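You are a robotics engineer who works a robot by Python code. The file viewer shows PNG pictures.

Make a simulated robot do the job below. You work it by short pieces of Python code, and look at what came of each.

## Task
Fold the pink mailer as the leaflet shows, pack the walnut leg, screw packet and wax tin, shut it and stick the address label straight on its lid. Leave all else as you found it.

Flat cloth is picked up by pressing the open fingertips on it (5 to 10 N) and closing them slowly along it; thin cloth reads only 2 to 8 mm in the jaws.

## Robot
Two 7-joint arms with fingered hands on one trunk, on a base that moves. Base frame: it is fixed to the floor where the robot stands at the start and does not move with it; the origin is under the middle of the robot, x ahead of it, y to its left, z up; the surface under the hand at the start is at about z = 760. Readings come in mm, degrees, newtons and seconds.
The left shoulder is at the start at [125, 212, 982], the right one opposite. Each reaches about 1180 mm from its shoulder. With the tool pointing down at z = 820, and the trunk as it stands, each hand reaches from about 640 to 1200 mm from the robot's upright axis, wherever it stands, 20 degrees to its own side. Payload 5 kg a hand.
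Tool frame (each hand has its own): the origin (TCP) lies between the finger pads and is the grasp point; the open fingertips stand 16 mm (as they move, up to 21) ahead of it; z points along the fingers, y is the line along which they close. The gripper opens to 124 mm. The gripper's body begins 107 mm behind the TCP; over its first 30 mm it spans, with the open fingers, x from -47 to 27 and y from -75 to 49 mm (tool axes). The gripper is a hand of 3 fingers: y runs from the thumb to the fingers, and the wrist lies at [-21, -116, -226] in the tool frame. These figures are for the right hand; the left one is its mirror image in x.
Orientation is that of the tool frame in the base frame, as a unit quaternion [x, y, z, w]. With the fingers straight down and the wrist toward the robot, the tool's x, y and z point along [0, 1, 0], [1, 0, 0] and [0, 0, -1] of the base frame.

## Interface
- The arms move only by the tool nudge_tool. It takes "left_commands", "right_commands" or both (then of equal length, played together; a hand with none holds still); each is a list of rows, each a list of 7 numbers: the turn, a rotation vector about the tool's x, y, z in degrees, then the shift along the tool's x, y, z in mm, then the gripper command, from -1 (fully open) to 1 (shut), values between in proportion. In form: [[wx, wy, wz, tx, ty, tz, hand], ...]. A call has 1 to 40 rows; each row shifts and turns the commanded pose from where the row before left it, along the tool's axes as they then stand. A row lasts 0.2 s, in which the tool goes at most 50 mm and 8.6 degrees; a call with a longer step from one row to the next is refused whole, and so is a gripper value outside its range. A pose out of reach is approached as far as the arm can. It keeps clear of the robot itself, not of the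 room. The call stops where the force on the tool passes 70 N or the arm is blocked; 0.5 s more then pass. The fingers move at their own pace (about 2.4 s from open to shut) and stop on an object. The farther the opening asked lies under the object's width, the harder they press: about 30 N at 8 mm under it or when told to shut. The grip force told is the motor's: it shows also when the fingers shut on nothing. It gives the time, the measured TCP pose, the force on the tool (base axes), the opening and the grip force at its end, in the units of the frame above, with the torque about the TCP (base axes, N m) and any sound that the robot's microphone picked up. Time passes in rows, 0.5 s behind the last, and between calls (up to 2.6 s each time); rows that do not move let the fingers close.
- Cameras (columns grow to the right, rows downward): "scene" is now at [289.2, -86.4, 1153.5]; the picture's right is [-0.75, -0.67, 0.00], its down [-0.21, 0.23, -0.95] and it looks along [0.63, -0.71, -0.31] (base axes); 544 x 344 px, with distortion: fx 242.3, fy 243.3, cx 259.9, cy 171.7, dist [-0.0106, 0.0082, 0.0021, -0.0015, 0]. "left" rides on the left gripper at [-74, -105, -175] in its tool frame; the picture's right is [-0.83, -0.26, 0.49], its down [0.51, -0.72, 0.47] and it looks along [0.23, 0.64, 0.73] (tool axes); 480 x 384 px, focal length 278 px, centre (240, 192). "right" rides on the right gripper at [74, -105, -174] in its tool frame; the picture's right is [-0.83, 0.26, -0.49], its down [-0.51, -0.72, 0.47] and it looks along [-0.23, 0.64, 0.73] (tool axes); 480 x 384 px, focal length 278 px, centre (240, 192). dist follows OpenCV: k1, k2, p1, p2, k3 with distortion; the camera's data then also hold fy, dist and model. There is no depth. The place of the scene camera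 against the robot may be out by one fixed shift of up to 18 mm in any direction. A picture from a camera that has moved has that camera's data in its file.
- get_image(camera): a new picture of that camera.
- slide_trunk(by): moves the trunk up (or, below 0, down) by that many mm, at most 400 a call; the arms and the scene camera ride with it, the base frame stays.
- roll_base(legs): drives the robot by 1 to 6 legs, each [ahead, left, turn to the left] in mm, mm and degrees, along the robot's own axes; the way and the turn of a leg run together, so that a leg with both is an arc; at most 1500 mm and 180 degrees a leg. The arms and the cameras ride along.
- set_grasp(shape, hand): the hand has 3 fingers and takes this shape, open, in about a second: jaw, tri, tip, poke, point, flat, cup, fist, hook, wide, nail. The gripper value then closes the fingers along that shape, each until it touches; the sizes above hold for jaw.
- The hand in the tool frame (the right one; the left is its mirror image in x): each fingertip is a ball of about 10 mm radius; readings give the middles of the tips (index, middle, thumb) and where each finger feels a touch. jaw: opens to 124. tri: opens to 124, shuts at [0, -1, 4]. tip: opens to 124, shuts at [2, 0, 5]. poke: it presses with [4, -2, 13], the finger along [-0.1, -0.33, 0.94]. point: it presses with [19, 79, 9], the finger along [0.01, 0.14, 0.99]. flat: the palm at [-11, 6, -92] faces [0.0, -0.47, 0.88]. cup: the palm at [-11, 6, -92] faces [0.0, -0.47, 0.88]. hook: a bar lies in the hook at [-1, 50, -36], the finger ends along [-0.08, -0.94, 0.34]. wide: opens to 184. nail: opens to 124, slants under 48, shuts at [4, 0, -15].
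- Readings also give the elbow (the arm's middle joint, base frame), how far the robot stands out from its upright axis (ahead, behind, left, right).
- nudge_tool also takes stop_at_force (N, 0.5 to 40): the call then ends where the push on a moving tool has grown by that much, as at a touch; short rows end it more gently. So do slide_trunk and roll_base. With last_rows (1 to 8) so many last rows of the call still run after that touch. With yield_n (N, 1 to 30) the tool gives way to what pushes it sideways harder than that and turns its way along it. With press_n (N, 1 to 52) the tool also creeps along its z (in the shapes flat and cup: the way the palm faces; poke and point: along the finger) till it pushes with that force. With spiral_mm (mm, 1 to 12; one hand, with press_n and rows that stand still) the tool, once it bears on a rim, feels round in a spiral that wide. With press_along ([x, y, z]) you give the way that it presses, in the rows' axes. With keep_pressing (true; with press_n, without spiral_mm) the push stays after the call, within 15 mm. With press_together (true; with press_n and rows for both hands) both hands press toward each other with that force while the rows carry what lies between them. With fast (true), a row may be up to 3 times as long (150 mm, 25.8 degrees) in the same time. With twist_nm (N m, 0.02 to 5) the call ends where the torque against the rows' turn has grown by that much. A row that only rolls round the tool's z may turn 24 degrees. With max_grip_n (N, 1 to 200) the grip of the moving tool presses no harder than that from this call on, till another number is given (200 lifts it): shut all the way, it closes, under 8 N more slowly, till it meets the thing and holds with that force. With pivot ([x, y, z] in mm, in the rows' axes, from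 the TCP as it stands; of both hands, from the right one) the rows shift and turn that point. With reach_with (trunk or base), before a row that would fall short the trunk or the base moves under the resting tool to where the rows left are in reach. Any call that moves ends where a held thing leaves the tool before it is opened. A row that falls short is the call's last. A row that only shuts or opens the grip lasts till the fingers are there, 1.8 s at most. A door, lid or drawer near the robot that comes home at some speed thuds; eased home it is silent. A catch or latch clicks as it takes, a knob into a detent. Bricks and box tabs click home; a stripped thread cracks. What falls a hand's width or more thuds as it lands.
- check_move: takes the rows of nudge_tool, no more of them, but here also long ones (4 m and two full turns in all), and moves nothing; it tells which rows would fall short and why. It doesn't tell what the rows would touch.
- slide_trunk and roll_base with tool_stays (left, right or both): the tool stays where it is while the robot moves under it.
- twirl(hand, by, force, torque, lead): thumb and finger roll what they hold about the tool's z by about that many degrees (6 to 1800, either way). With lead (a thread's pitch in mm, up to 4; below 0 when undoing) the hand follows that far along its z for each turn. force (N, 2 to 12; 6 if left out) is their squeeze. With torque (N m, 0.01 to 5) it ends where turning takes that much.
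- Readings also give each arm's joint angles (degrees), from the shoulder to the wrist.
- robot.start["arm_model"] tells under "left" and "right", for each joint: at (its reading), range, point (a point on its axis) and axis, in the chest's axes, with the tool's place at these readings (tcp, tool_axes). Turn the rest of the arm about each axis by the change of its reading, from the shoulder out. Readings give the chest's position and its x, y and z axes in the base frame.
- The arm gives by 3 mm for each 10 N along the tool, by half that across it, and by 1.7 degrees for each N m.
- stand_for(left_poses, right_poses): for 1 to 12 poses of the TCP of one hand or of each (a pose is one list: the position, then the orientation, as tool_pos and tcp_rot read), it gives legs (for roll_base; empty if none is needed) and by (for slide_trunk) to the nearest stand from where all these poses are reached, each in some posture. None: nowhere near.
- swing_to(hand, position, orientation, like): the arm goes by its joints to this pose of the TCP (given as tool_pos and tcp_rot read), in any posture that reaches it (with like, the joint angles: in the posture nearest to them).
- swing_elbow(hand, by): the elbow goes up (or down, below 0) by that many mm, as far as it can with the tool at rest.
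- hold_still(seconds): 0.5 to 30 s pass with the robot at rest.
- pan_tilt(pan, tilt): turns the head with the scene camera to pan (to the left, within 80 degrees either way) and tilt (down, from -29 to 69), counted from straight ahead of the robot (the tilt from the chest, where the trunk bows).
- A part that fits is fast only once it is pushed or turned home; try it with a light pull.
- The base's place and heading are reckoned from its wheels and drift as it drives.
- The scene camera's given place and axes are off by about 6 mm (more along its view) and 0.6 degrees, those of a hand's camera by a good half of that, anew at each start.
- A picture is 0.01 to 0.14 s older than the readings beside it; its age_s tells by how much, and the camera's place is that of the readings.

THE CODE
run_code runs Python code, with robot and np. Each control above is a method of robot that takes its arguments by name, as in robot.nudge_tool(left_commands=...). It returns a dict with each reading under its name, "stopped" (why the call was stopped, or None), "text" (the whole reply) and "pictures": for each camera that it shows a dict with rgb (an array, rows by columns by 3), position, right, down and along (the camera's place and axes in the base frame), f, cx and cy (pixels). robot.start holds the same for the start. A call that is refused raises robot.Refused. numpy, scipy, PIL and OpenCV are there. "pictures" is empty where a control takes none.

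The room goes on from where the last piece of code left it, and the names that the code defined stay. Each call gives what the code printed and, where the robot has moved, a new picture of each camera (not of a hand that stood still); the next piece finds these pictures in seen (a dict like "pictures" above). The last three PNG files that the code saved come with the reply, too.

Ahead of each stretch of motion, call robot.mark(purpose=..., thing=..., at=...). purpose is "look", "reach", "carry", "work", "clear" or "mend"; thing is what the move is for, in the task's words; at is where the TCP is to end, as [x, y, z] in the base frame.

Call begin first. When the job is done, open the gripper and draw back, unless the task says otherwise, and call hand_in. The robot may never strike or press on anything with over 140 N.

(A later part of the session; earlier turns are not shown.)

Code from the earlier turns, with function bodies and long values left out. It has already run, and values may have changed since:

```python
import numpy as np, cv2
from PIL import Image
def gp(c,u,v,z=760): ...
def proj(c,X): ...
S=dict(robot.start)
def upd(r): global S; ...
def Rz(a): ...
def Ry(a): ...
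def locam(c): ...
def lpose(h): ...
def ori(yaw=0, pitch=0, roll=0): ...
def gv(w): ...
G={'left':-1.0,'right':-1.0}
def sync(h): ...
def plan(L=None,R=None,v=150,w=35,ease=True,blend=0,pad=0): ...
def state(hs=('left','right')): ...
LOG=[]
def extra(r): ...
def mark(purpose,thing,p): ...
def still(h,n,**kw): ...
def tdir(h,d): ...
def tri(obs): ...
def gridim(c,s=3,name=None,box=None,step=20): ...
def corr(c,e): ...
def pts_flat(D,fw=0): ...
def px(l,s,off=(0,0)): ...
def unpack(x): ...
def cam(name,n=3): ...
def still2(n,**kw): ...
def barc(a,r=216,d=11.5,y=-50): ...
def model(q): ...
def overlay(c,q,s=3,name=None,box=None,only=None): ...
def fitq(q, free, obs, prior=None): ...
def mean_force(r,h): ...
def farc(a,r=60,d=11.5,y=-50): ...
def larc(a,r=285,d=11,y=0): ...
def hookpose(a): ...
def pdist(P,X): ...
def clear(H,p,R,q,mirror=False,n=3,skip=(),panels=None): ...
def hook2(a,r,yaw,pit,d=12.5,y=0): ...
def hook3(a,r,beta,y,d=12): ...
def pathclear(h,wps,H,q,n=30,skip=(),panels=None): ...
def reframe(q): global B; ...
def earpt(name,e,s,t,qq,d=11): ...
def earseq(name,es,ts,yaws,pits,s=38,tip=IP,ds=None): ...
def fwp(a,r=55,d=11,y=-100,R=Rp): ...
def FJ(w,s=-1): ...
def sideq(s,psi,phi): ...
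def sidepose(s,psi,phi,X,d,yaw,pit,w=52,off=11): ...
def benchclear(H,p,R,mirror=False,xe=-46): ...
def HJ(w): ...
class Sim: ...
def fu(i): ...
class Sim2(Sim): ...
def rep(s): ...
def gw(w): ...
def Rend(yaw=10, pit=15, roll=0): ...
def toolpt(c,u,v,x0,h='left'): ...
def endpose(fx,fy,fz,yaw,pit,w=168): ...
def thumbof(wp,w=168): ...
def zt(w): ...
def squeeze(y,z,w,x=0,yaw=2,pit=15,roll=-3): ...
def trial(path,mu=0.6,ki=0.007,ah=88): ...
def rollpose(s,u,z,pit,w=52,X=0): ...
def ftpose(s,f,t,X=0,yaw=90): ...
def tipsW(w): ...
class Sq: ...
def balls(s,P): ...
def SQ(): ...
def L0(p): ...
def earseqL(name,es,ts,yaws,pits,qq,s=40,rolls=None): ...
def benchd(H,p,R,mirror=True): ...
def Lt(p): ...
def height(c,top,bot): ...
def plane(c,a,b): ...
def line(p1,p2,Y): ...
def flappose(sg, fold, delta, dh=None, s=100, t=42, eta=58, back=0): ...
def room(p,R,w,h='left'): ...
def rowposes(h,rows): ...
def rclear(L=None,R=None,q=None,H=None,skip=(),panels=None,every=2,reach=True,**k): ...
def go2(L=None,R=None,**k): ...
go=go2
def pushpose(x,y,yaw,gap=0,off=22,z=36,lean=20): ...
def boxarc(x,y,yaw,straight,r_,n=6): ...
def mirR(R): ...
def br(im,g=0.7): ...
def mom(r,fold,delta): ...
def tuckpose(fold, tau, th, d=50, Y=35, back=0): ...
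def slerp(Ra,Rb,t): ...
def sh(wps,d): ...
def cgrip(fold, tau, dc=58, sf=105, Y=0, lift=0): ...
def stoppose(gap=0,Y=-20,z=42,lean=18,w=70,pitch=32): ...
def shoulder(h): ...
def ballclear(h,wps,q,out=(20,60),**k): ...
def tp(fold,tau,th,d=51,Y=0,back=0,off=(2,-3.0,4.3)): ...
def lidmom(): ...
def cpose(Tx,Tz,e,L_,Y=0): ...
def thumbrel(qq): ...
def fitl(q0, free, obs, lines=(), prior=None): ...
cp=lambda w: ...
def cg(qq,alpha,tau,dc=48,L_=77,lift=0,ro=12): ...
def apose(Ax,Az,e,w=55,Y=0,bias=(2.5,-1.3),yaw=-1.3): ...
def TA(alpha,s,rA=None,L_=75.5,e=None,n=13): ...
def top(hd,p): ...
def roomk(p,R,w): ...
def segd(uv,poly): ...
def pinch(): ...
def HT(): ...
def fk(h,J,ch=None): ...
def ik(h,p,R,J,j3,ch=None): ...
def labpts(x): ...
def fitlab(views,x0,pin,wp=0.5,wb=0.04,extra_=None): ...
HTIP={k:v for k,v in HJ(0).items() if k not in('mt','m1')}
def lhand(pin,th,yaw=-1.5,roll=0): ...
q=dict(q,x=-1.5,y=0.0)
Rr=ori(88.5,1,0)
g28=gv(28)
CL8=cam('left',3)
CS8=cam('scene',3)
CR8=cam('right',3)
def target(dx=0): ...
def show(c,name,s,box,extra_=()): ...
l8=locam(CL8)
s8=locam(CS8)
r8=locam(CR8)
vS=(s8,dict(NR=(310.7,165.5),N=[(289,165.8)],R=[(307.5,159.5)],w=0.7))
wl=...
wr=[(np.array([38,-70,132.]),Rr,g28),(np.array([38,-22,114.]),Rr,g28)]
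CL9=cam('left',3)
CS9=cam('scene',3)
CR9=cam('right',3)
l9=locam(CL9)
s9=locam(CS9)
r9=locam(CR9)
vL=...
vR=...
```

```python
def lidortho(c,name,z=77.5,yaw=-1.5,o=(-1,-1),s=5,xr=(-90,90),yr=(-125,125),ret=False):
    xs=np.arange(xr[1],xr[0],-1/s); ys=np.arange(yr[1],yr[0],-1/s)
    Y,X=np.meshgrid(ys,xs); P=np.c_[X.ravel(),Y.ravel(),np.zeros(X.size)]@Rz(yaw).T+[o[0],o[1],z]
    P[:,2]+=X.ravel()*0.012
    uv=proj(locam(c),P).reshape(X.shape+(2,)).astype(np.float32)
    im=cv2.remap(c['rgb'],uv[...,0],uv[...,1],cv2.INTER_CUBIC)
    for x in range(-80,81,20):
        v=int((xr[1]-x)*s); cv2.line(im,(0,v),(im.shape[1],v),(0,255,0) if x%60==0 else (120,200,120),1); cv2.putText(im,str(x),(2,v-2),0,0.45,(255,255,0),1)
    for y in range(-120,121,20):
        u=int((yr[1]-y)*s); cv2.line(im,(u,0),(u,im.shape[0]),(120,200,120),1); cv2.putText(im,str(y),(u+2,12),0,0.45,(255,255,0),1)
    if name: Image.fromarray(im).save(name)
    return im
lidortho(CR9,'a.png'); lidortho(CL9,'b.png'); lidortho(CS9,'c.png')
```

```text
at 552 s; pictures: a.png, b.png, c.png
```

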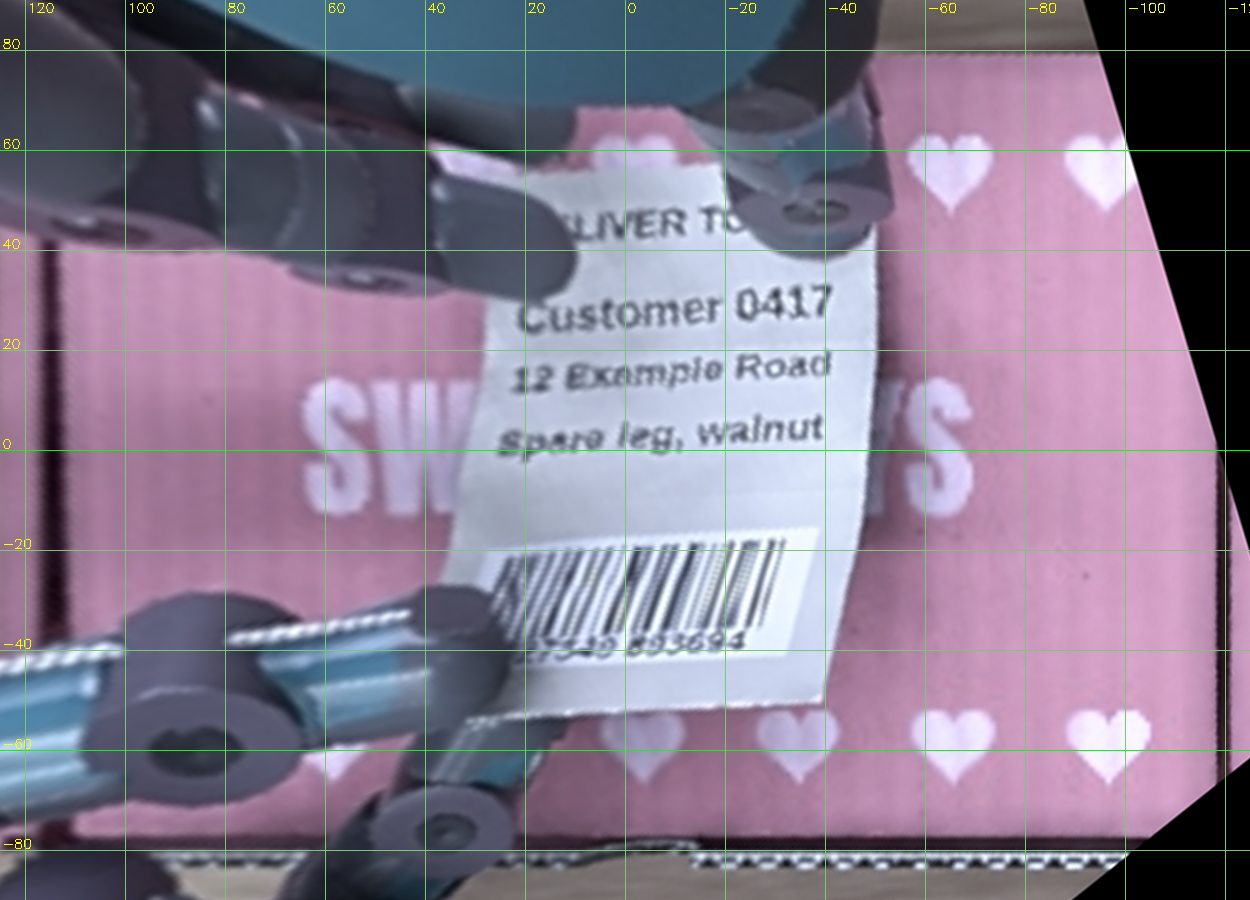

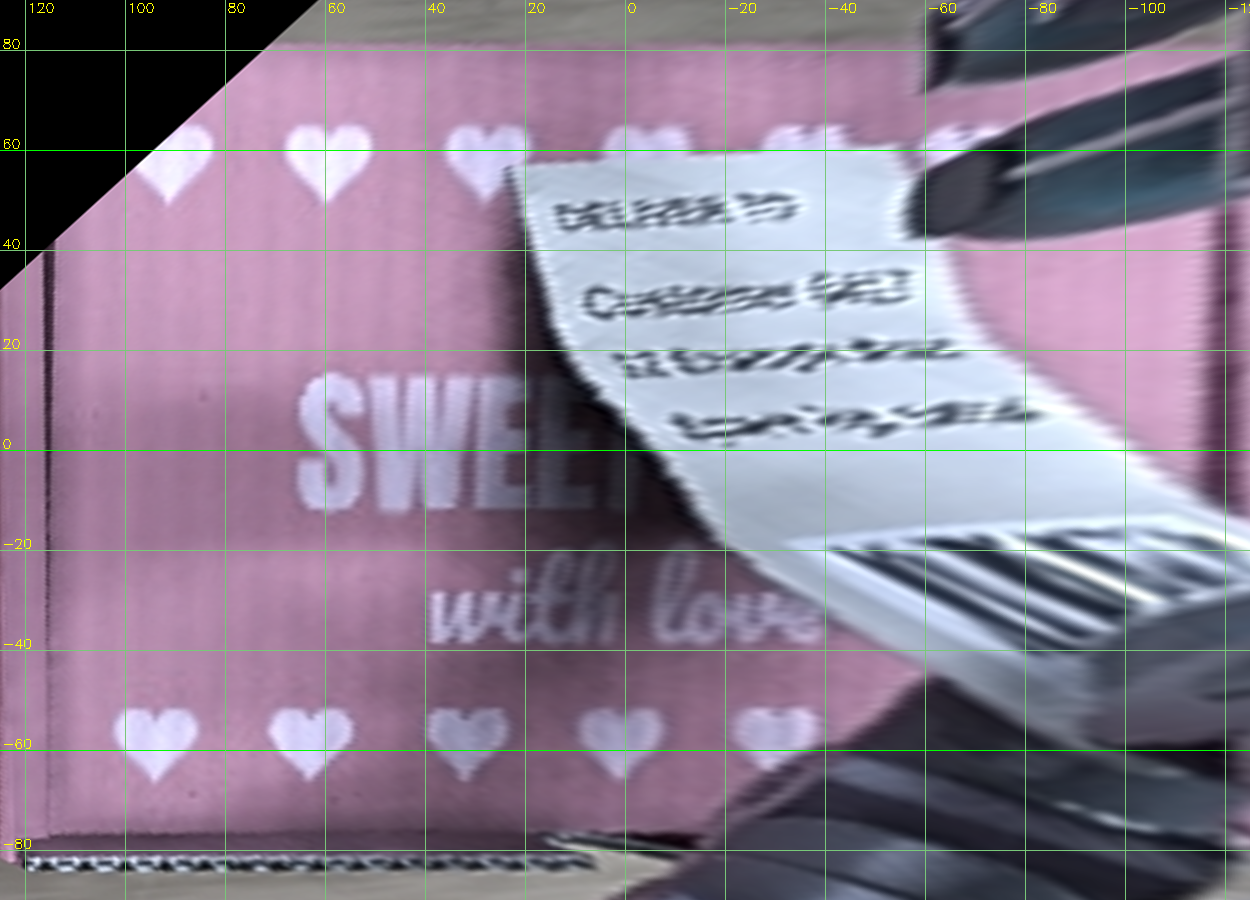

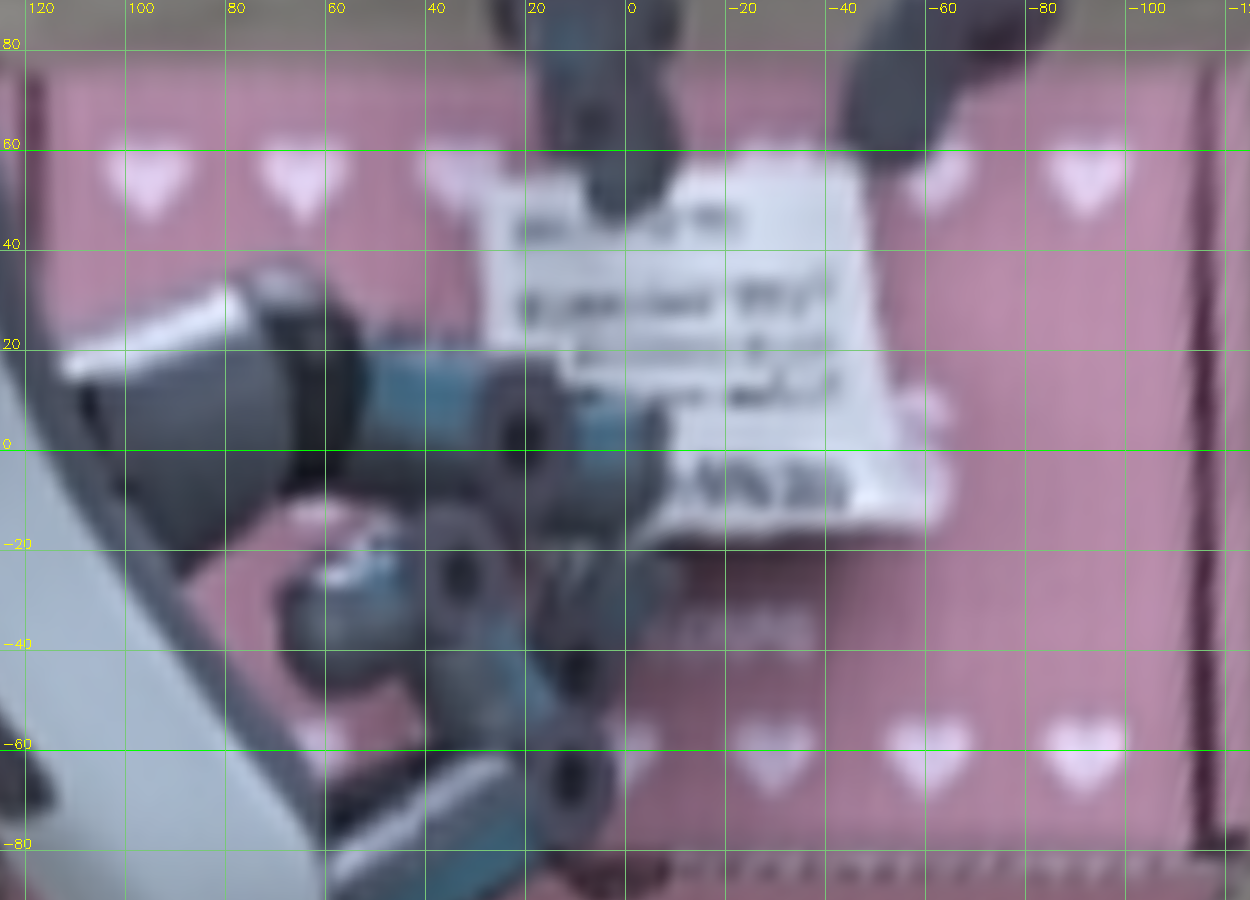

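```python
pl_,Rl_=lhand((-41.8,3.3,113.5),32,yaw=-1.5-3.1)
mark('carry','address label',pl_)
r=go(L=[(pl_,Rl_,1.0)],R=[(np.array([36.5,-21,101.]),Rr,g28)],v=20,w=8,pad=1)
print(pinch(),S['left_fingertips'])
CL10=cam('left',3); CS10=cam('scene',3); CR10=cam('right',3)
lidortho(CR10,'a.png'); lidortho(CL10,'b.png')
```

```text
left err [-1.4  0.5  0.4] ang 0.2
right err [-0.5 -0.9 -0.4] ang 0.2
t 553.5 stopped None
left: p=[-46.8, 5.4, 115.3] z=[0.47, -0.84, -0.27] y=[-0.74, -0.21, -0.63] F=[0.0, -0.1, 0.5] w=2.6 gf=14.7
   tips=[[-47.3, 3.3, 108.0], [-83.5, 59.2, 145.0], [-38.4, 5.7, 119.2]] J=[97, 49, -82, 120, 99, -42, -151] el=[-243.0, 620.0, 280.0]
right: p=[36.0, -21.9, 100.6] z=[-0.0, 0.02, -1.0] y=[0.02, 1.0, 0.02] F=[0.3, 1.7, -0.2] w=26.2 gf=0.1
   tips=[[28.4, 1.4, 96.4], [52.2, 1.6, 95.7], [35.4, -47.9, 95.4]] J=[90, 43, -59, 101, 94, -73, -42] el=[-263.0, -444.0, 244.0]
  >> left_touch: [[-3.0, -1.4, 2.5], -, [-1.6, -0.8, 2.7]]
  >> left joints allow a turn about the tool's z of: [170.0, -230.0]
  >> right joints allow a turn about the tool's z of: [190.0, -150.0]
[-42.85508462   4.510338   113.64100011] [[-4.0, 5.4, 3.5], [12.4, -2.8, -70.4], [-1.3, -8.8, 2.6]]
at 553 s; pictures: scene, right, left, a.png, b.png
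```

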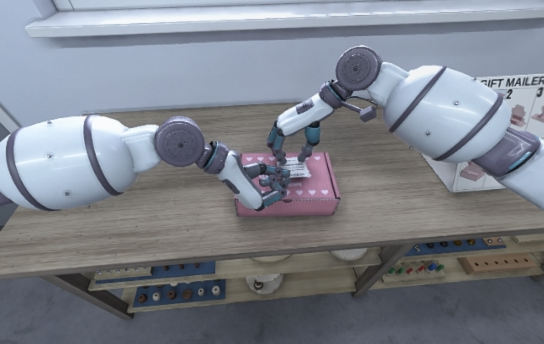

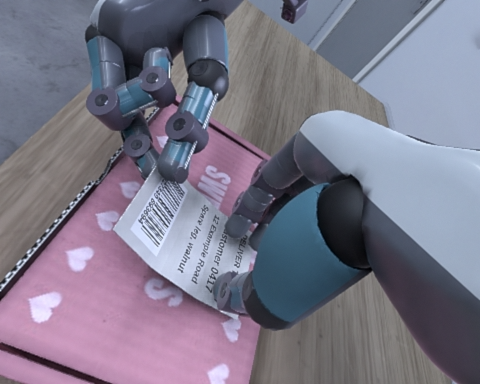

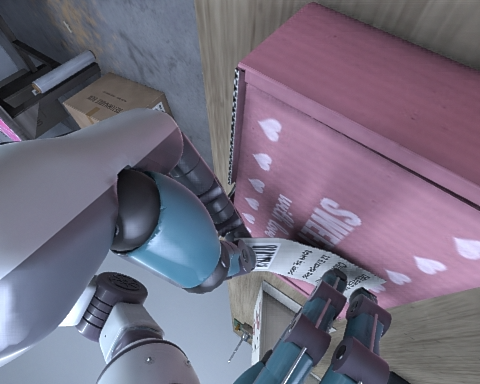

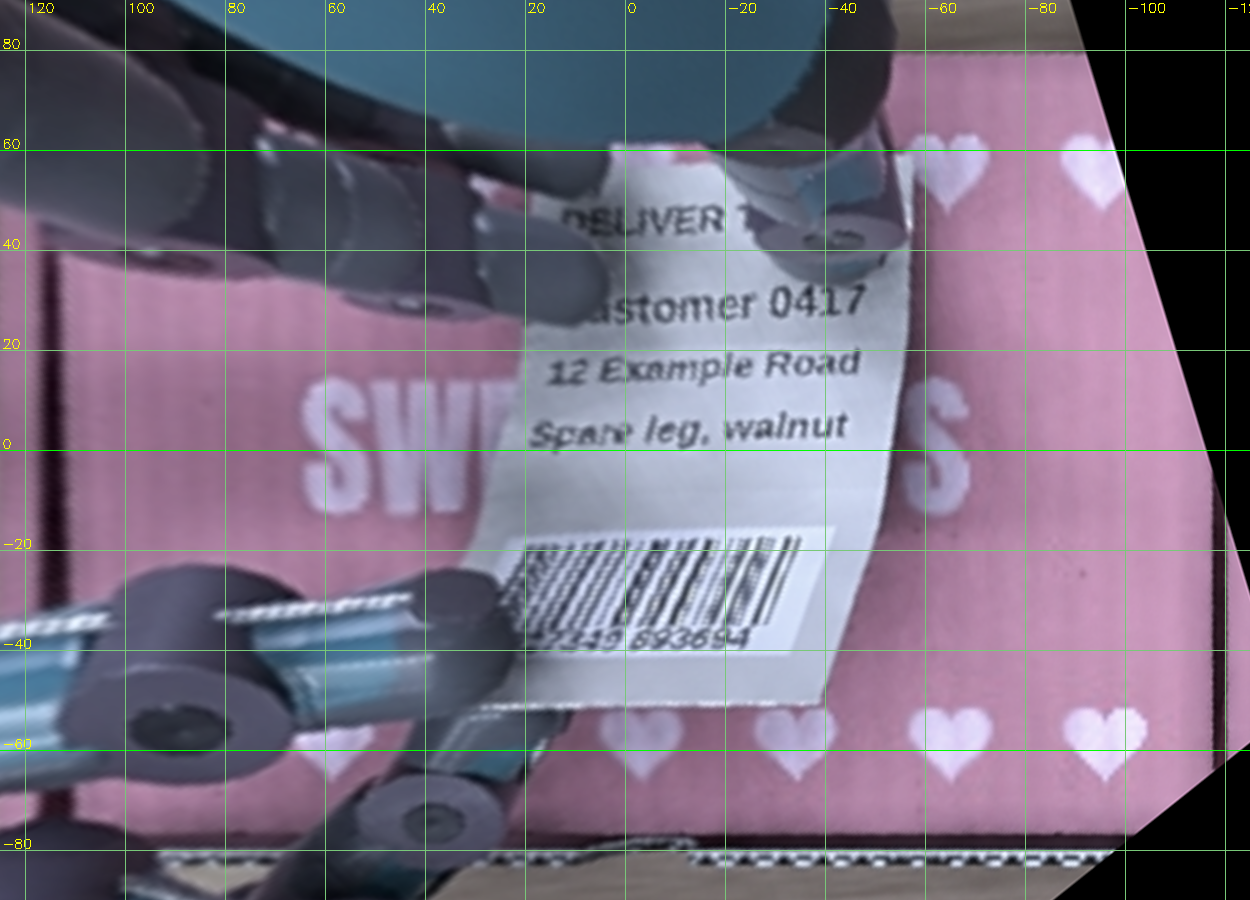

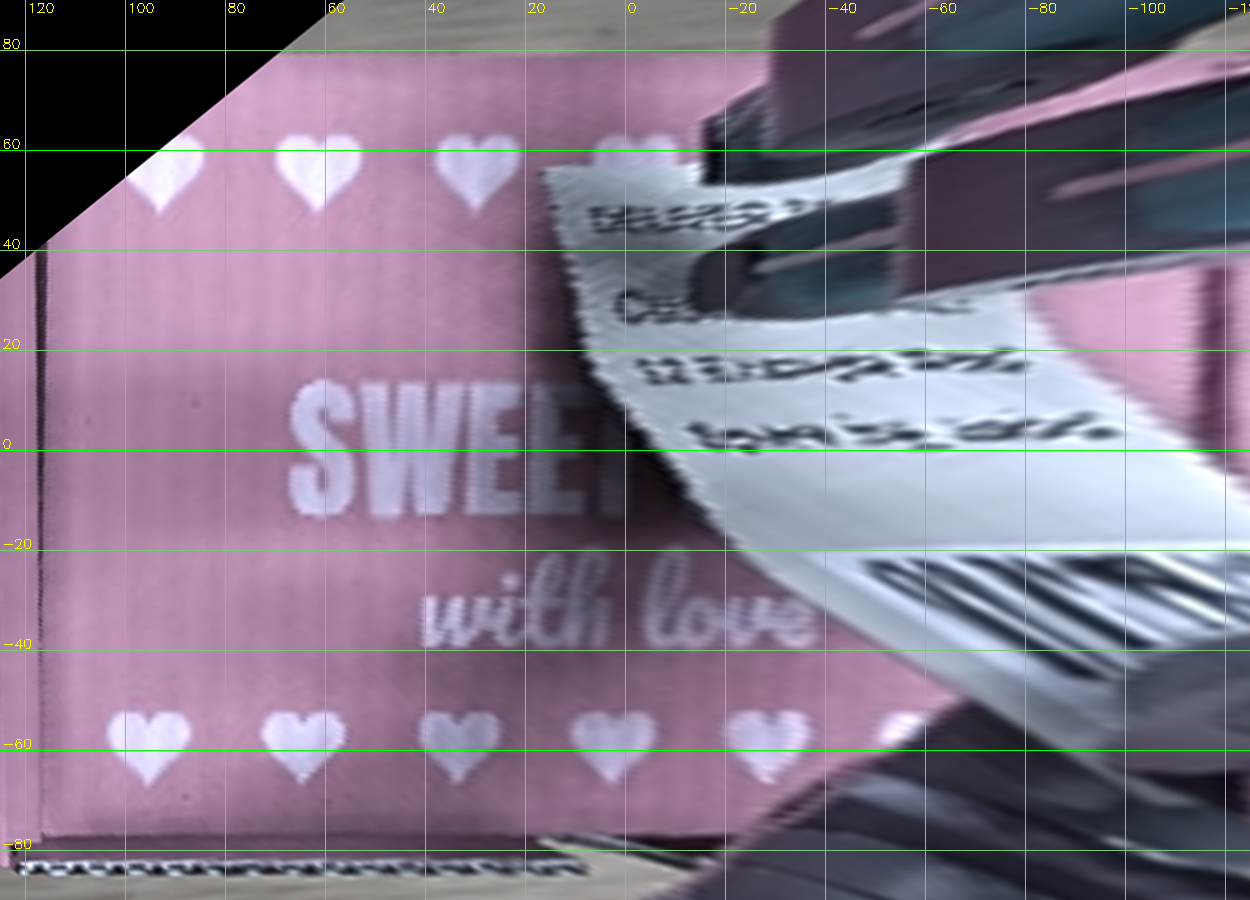

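```python
pl_,Rl_=lhand((-41.5,4.5,113.0),32,yaw=-1.5-3.1-1.4)
mark('work','address label',[36.5,-21,92])
r=go(L=[(pl_,Rl_,1.0)],R=[(np.array([36.5,-21,95.5]),Rr,g28)],v=20,w=5,quiet=True)
r=still('right',8,press_n=5,keep_pressing=True)
state(('left',)); print(S.get('right_touch'))
CL11=cam('left',3); CS11=cam('scene',3); CR11=cam('right',3)
lidortho(CR11,'a.png'); lidortho(CL11,'b.png')
```

```text
>> left_touch: [[-3.3, -0.4, 3.1], -, [-1.5, -1.5, 2.4]]
  >> left joints allow a turn about the tool's z of: [170.0, -220.0]
  >> right joints allow a turn about the tool's z of: [190.0, -150.0]
t 556.0 stopped None
right: p=[36.1, -21.6, 93.9] z=[-0.0, 0.01, -1.0] y=[0.02, 1.0, 0.01] F=[0.0, -1.0, 5.3] w=26.5 gf=0.1
   tips=[[28.4, 1.7, 89.6], [52.2, 1.8, 88.9], [35.5, -47.6, 88.8]] J=[90, 43, -59, 101, 94, -73, -42] el=[-259.0, -443.0, 240.0]
  >> left_mean force: [0.34, -0.46, -0.02]
  >> left_touch: [[-2.9, -1.7, 2.2], -, [-3.0, -0.6, 3.3]]
  >> right_mean force: [-0.37, -0.39, 4.25]
  >> right_still pressing with: 5
  >> right_touch: [-, -, [5.4, -29.1, 16.1]]
  >> right joints allow a turn about the tool's z of: [190.0, -150.0]
left: p=[-46.1, 4.6, 115.1] z=[0.45, -0.85, -0.27] y=[-0.75, -0.2, -0.64] F=[0.5, -0.4, -0.5] w=2.4 gf=14.5
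   tips=[[-46.6, 2.5, 107.8], [-81.8, 59.0, 144.7], [-37.7, 4.7, 119.1]] J=[96, 48, -81, 120, 101, -42, -154] el=[-242.0, 616.0, 284.0]
[None, None, [5.4, -29.1, 16.1]]
at 556 s; pictures: scene, right, a.png, b.png
```

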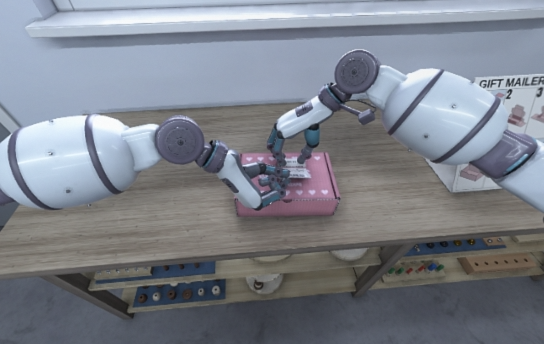

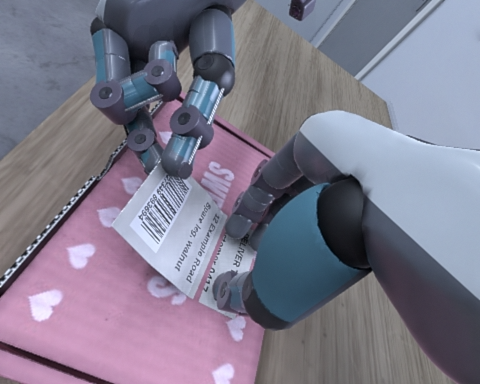

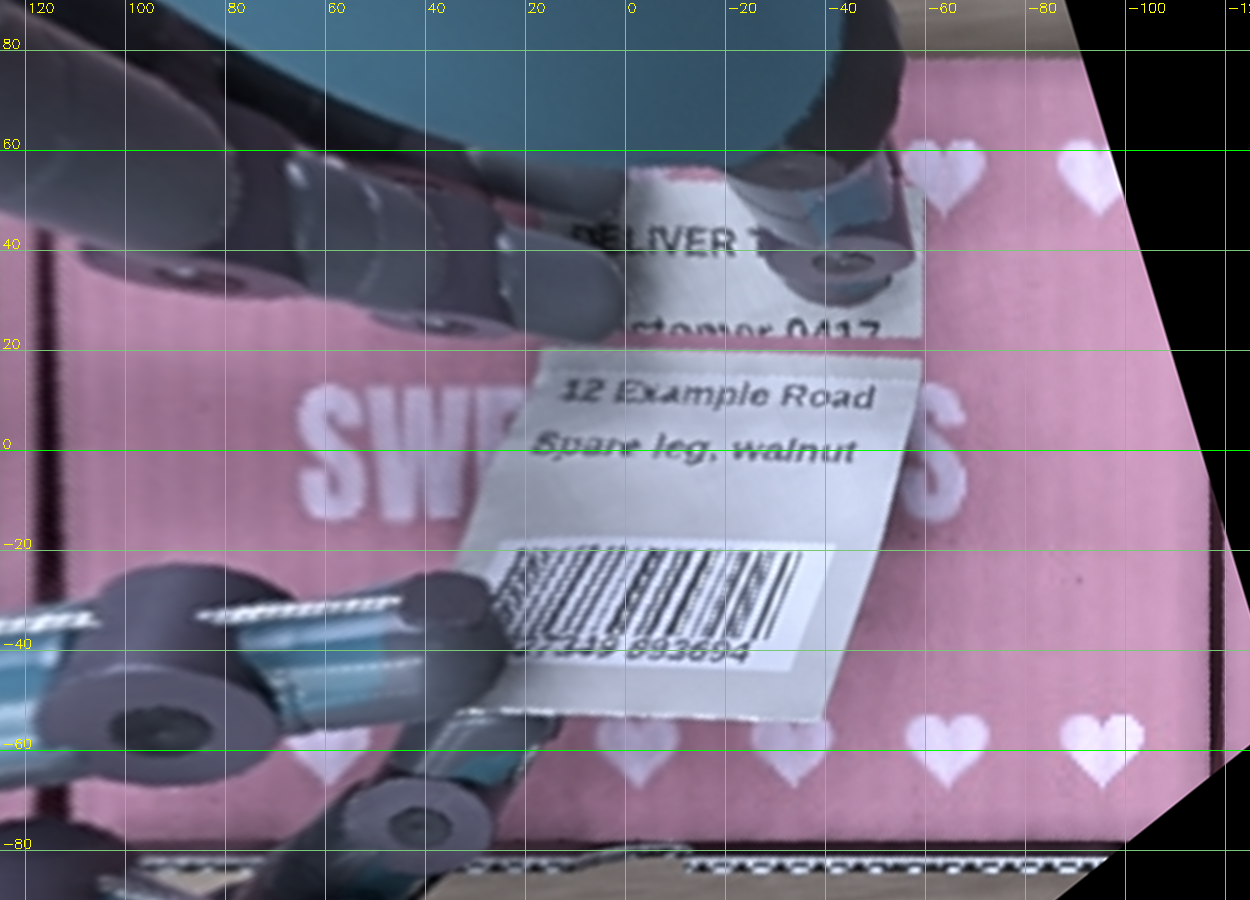

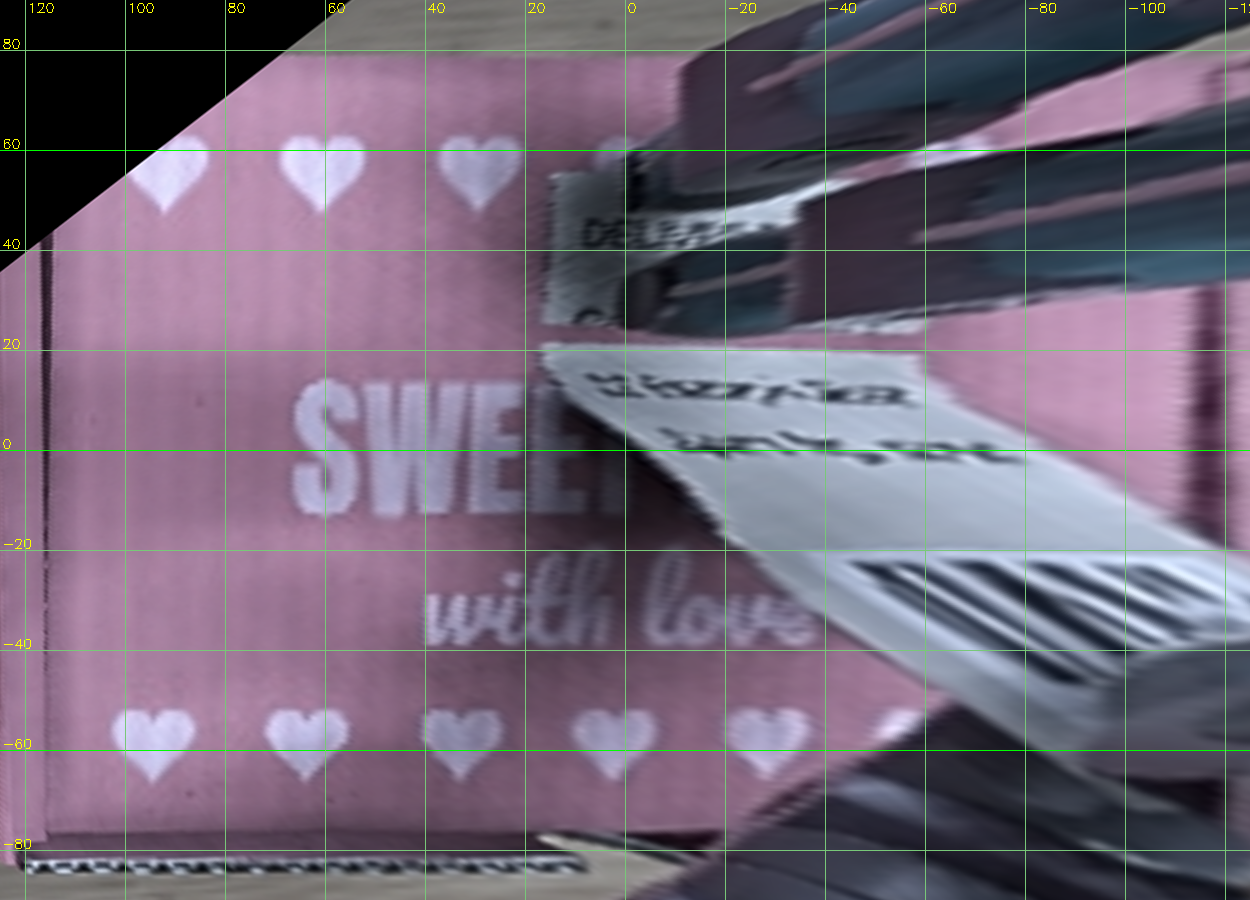

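```python
sync('left'); p,R=lpose('left')
g16=gv(16)
wl=[(p,R,g16),(p-R[:,2]*36+[0,0,4],R,g16),(np.array([-78,140,175.]),slerp(R,top(-40,25),0.55),gv(30)),(np.array([-60,265,205.]),top(-40,25),gv(70))]
print(g16)
rclear(L=wl,q=q,H={'left':HTIP},v=130,blend=0.15)
ballclear('left',wl,q,v=130,blend=0.15)
print(np.round(plan(L=wl,v=130,blend=0.15)['left'][0],1))
```

```text
0.7419354838709677
left 14 rows; min box (10, 'i2', 'fw') leaflet 469 bench 87
    10i2/fw 11i2/fw 19i2/fw 31i2/fw 41i2/fw 52i2/fw 62i1/soL 75i1/soL 89it/soL 105it/soL 123it/soL 143it/soL 165it/soL 176it/soL
every row is in reach
left fingertips at the last pose, as now bent (base frame): [[546.0, -645.0, 958.0], [491.0, -610.0, 998.0], [548.0, -652.0, 972.0]]
left forearm box/leaflet/bench [132. 712.  67.] end [290. 852. 158.]
[[  0.    0.   -0.   -0.    0.   -0.    0.9]
 [ -0.   -0.   -0.    0.3  -0.2  -3.4   0.8]
 [ -0.    0.    0.    1.3  -1.2 -17.    0.7]
 [  0.   -0.9   1.6   0.3  -4.3 -24.3   0.7]
 [  0.   -2.8   4.8  -2.4  -7.6 -23.6   0.7]
 [  0.   -2.8   4.8  -4.5  -7.9 -23.3   0.6]
 [  0.   -2.8   4.8  -6.3  -7.4 -23.    0.6]
 [  0.   -2.8   4.8  -8.6  -6.9 -22.3   0.5]
 [  0.   -2.2   3.9 -13.8  -6.2 -19.5   0.4]
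 [  0.   -2.    3.5 -17.4  -5.1 -17.1   0.3]
 [  0.   -2.    3.5 -18.4  -4.  -16.4   0.2]
 [  0.   -2.    3.5 -19.1  -2.9 -15.8   0.1]
 [  0.   -2.    3.5 -19.8  -1.7 -15.1  -0.1]
 [  0.   -1.    1.7 -10.2  -0.2  -7.2  -0.1]]
at 556 s; pictures: scene
```

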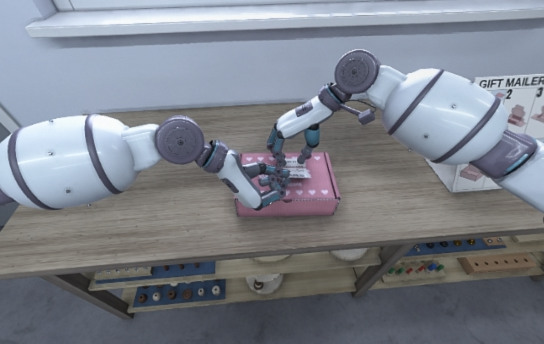

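```python
G['left']=g16
pl=plan(L=wl[1:],v=120,blend=0.15)['left']
rows=[[0,0,0,0,0,0,g16],[0,0,0,0,0,0,g16]]+pl[0]
mark('clear','address label',wl[-1][0])
r=upd(robot.nudge_tool(left_commands=rows)); LOG.append(r); G['left']=pl[2]; sync('left'); print(r['stopped']); state(); extra(r)
CL12=cam('left',3); CS12=cam('scene',3); CR12=cam('right',3)
lidortho(CR12,'a.png'); lidortho(CS12,'b.png')
```

```text
None
left: p=[-59.9, 264.4, 204.9] z=[0.69, -0.59, -0.42] y=[-0.32, 0.28, -0.91] F=[-0.1, -0.5, 0.1] w=66.4 gf=0.1
   tips=[[-71.1, 273.5, 162.4], [-105.7, 286.8, 232.8], [-43.0, 249.9, 243.8]] J=[112, 75, -83, 141, 74, -66, -150] el=[-398.0, 742.0, 400.0]
right: p=[33.6, -22.0, 92.6] z=[0.0, 0.02, -1.0] y=[0.02, 1.0, 0.02] F=[-0.6, -0.1, 4.1] w=28.8 gf=0.0
   tips=[[26.0, 1.3, 88.5], [49.5, 2.2, 89.1], [33.2, -46.3, 88.8]] J=[89, 43, -59, 101, 94, -73, -42] el=[-264.0, -442.0, 239.0]
  >> right_still pressing with: 5
  >> right_touch: [-, -, [3.8, -28.9, 15.3]]
  >> left joints allow a turn about the tool's z of: [10.0, -100.0]
at 560 s; pictures: scene, left, a.png, b.png
```

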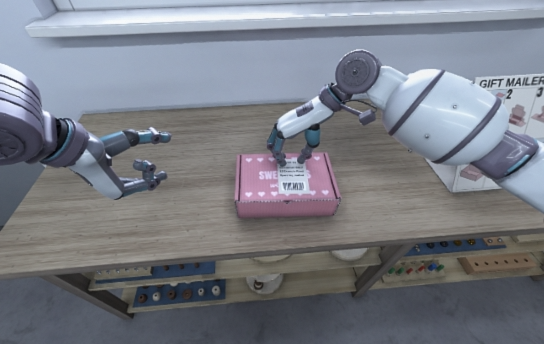

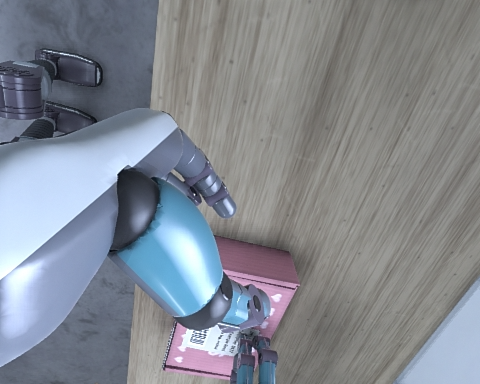

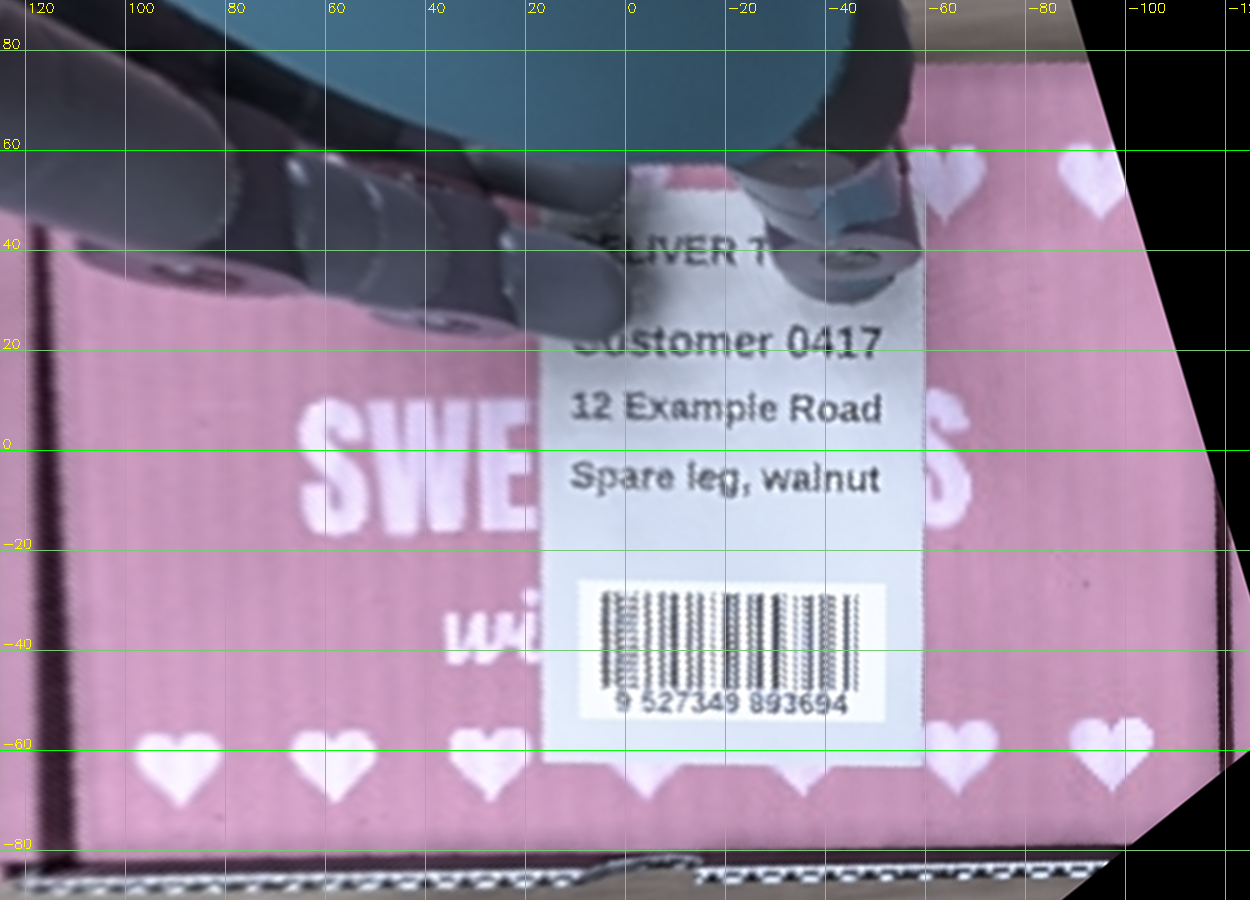

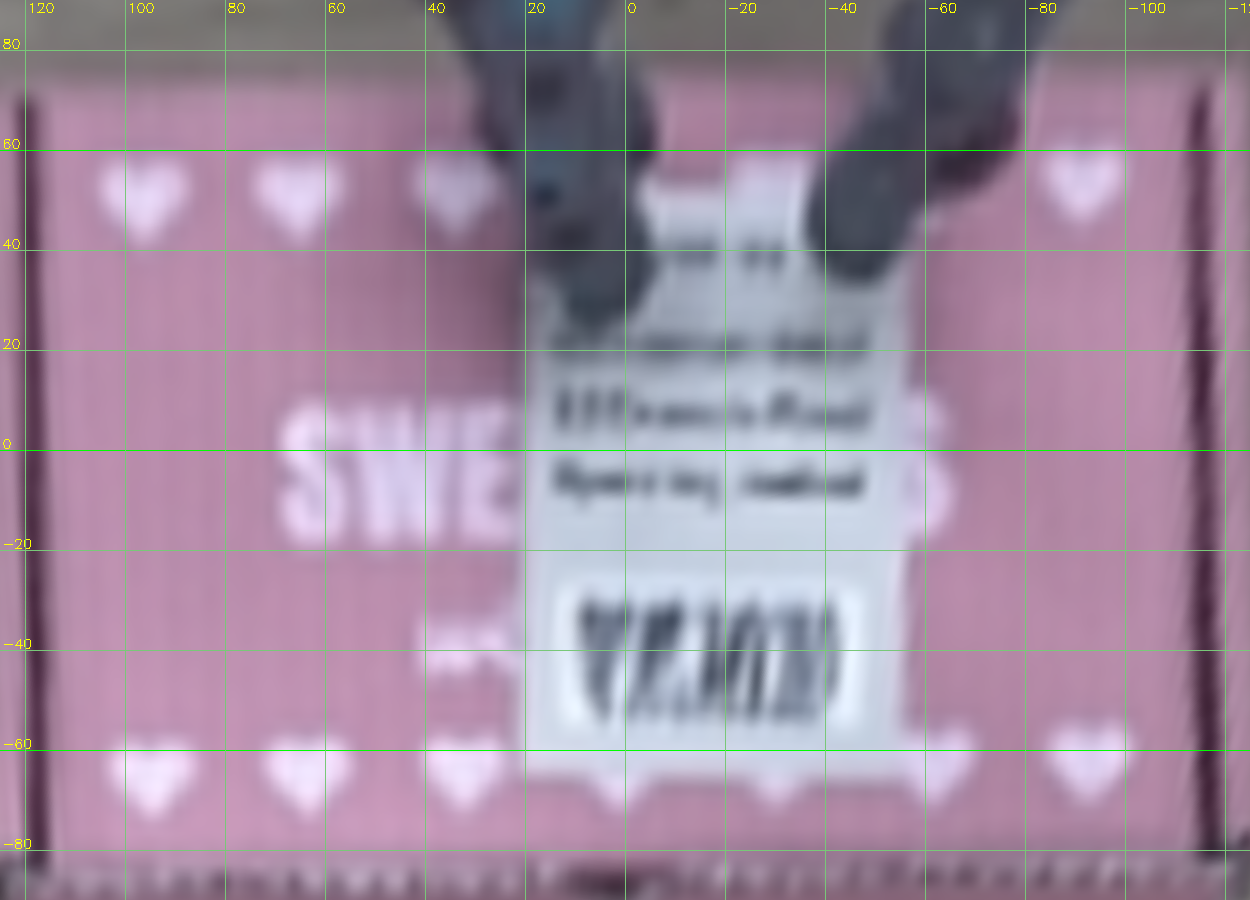

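```python
sync('right'); Rr2=ori(89,-2.5,0)
for x0,x1,zz in ((33,-4,93.0),(-4,-43,92.0)):
    mark('work','address label',[x1,-22,zz-2])
    p,R=lpose('right')
    r=go(R=[(np.array([x0-3,-22,100.]),Rr2,g28),(np.array([x1+4,-22,100.]),Rr2,g28),(np.array([x1,-22,zz]),Rr2,g28)],v=60,blend=0.05,quiet=True)
    state(('right',))
    r=still('right',8,press_n=6)
CS13=cam('scene',3); CR13=cam('right',3)
lidortho(CR13,'a.png',z=76.5,yaw=-0.7,o=(-3.5,-1)); lidortho(CS13,'b.png',z=76.5,yaw=-0.7,o=(-3.5,-1))
```

```text
>> right_touch: [[12.5, 23.2, 16.0], -, -]
  >> right joints allow a turn about the tool's z of: [180.0, -150.0]
right: p=[-3.8, -19.6, 93.1] z=[0.0, -0.04, -1.0] y=[0.02, 1.0, -0.04] F=[0.7, 0.9, 3.0] w=26.6 gf=0.1
   tips=[[-11.6, 3.3, 87.5], [11.9, 4.4, 88.1], [-5.2, -45.2, 89.8]] J=[89, 45, -60, 107, 90, -74, -37] el=[-274.0, -455.0, 241.0]
t 563.8 stopped None
right: p=[-4.0, -19.2, 92.8] z=[0.0, -0.04, -1.0] y=[0.02, 1.0, -0.04] F=[-0.0, 1.1, 6.0] w=26.7 gf=0.0
   tips=[[-11.6, 5.0, 87.1], [11.2, 3.2, 87.5], [-5.5, -44.8, 89.4]] J=[89, 45, -60, 107, 91, -74, -37] el=[-274.0, -455.0, 241.0]
  >> left_mean force: [0.11, -0.08, -0.1]
  >> right_mean force: [0.63, 0.53, 5.43]
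  >> right_touch: [[13.1, 25.1, 16.3], [-18.0, 20.4, 14.9], -]
  >> right joints allow a turn about the tool's z of: [180.0, -150.0]
  >> right_touch: [[13.3, 23.8, 16.1], [-20.9, 20.0, 15.1], -]
  >> right joints allow a turn about the tool's z of: [170.0, -160.0]
right: p=[-40.4, -22.8, 91.3] z=[-0.01, -0.05, -1.0] y=[0.02, 1.0, -0.05] F=[2.3, -0.0, 5.3] w=26.7 gf=0.0
   tips=[[-48.2, 0.3, 85.5], [-24.2, 0.7, 85.8], [-41.8, -48.4, 88.1]] J=[87, 47, -60, 113, 90, -73, -34] el=[-291.0, -469.0, 242.0]
t 567.5 stopped None
right: p=[-42.2, -24.0, 91.6] z=[-0.0, -0.04, -1.0] y=[0.01, 1.0, -0.04] F=[-2.4, -0.1, 4.6] w=26.8 gf=0.1
   tips=[[-50.9, -1.1, 85.4], [-25.9, -1.1, 85.2], [-43.6, -49.6, 88.3]] J=[87, 47, -60, 113, 90, -73, -34] el=[-296.0, -469.0, 241.0]
  >> left_mean force: [-0.03, 0.15, 0.07]
  >> right_mean force: [0.63, 0.27, 6.43]
  >> right_touch: [[14.1, 25.0, 16.0], [-20.4, 20.2, 14.9], -]
  >> right joints allow a turn about the tool's z of: [170.0, -160.0]
at 567 s; pictures: scene, right, a.png, b.png
```

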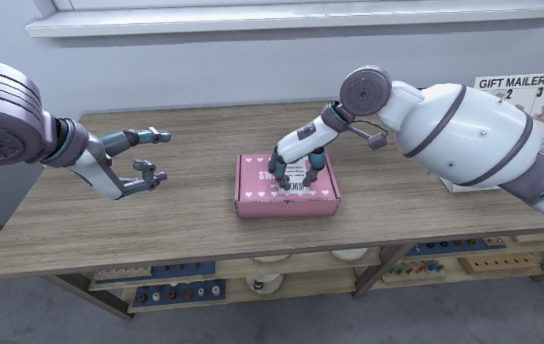

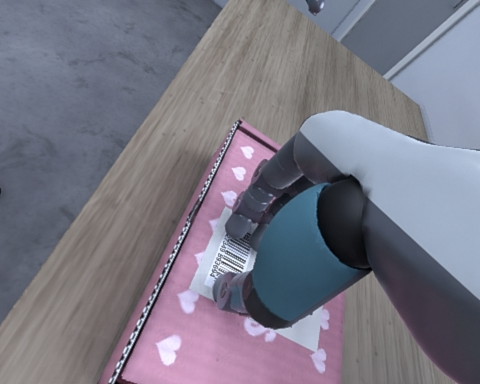

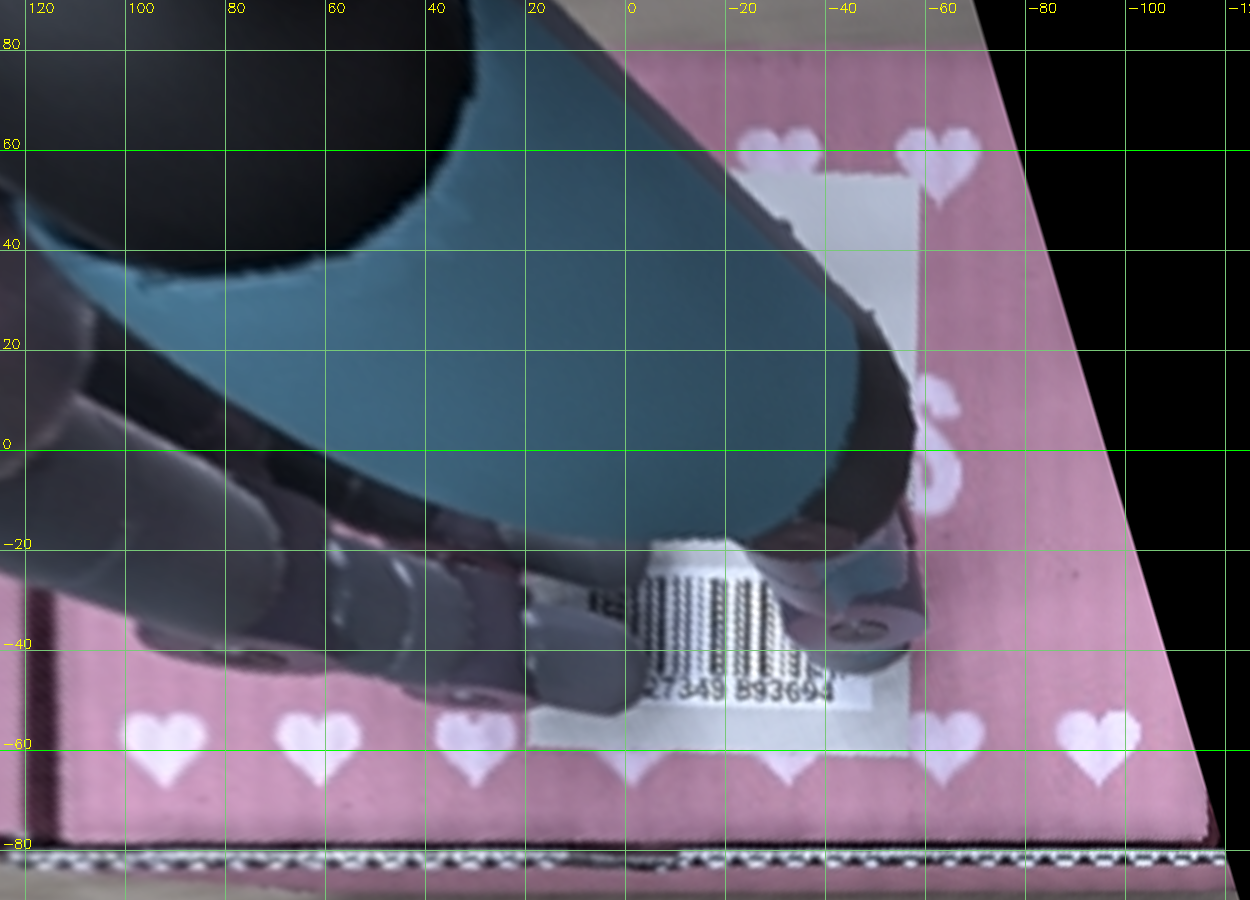

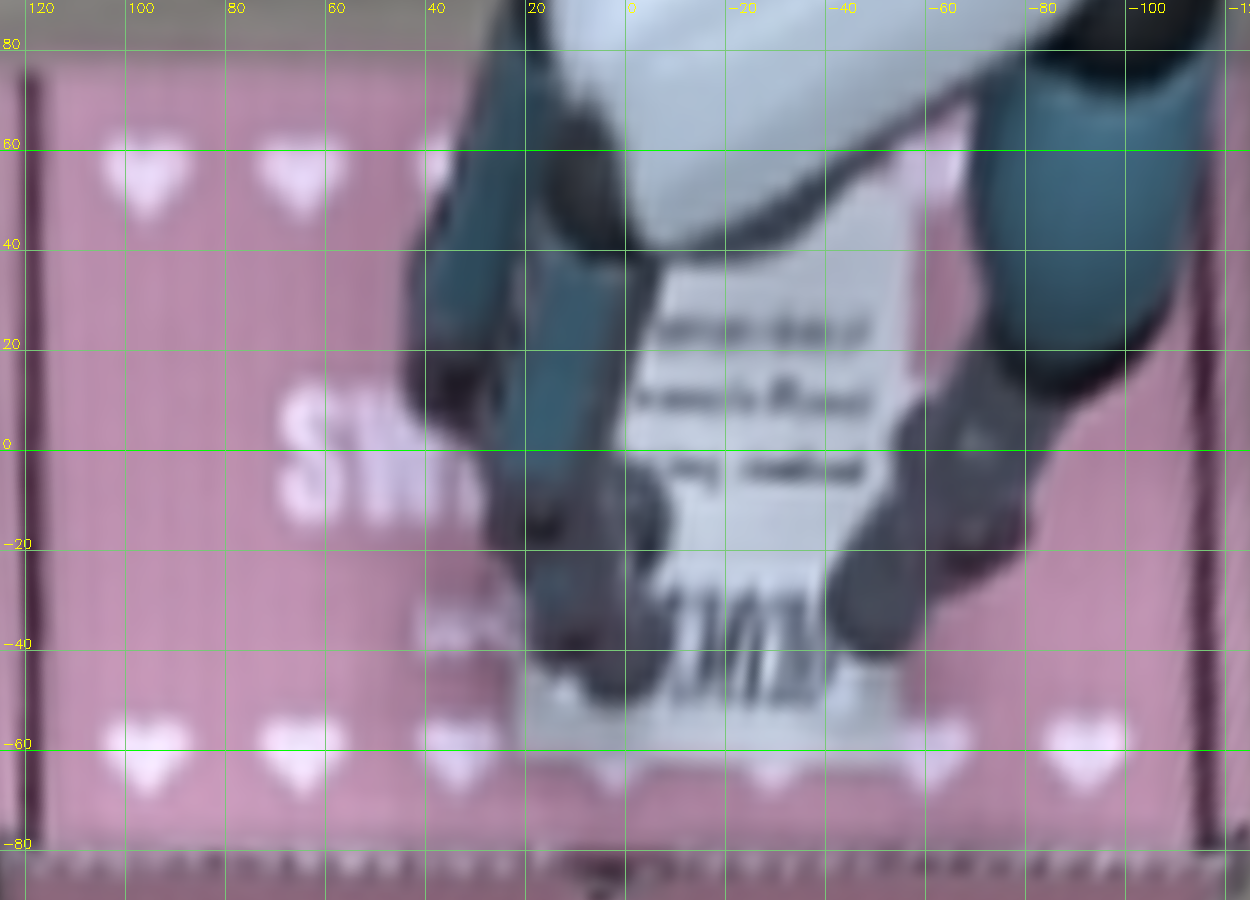

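```python
sync('right'); p,R=lpose('right'); Rr3=ori(89,0.3,0)
mark('work','address label',[30,-22,93])
r=go(R=[(np.array([-26,-23,p[2]+0.3]),Rr3,g28)],v=20,w=8,press_n=6)
CS14=cam('scene',3); CR14=cam('right',3)
lidortho(CR14,'a.png',z=76.5,yaw=-0.7,o=(-3.5,-1)); lidortho(CS14,'b.png',z=76.5,yaw=-0.7,o=(-3.5,-1))
```

```text
right err [-1.7  1.  -0.9] ang 0.3
t 569.2 stopped None
right: p=[-27.7, -22.0, 91.0] z=[0.0, 0.0, -1.0] y=[0.02, 1.0, 0.0] F=[-2.6, -0.3, 5.9] w=29.3 gf=0.0
   tips=[[-35.4, 2.6, 86.2], [-11.3, 1.2, 85.6], [-27.9, -47.0, 87.2]] J=[86, 47, -58, 111, 91, -72, -37] el=[-294.0, -464.0, 236.0]
  >> right_touch: [-, [-18.8, 21.3, 16.5], [4.6, -28.7, 16.1]]
  >> right joints allow a turn about the tool's z of: [180.0, -160.0]
at 569 s; pictures: scene, right, a.png, b.png
```

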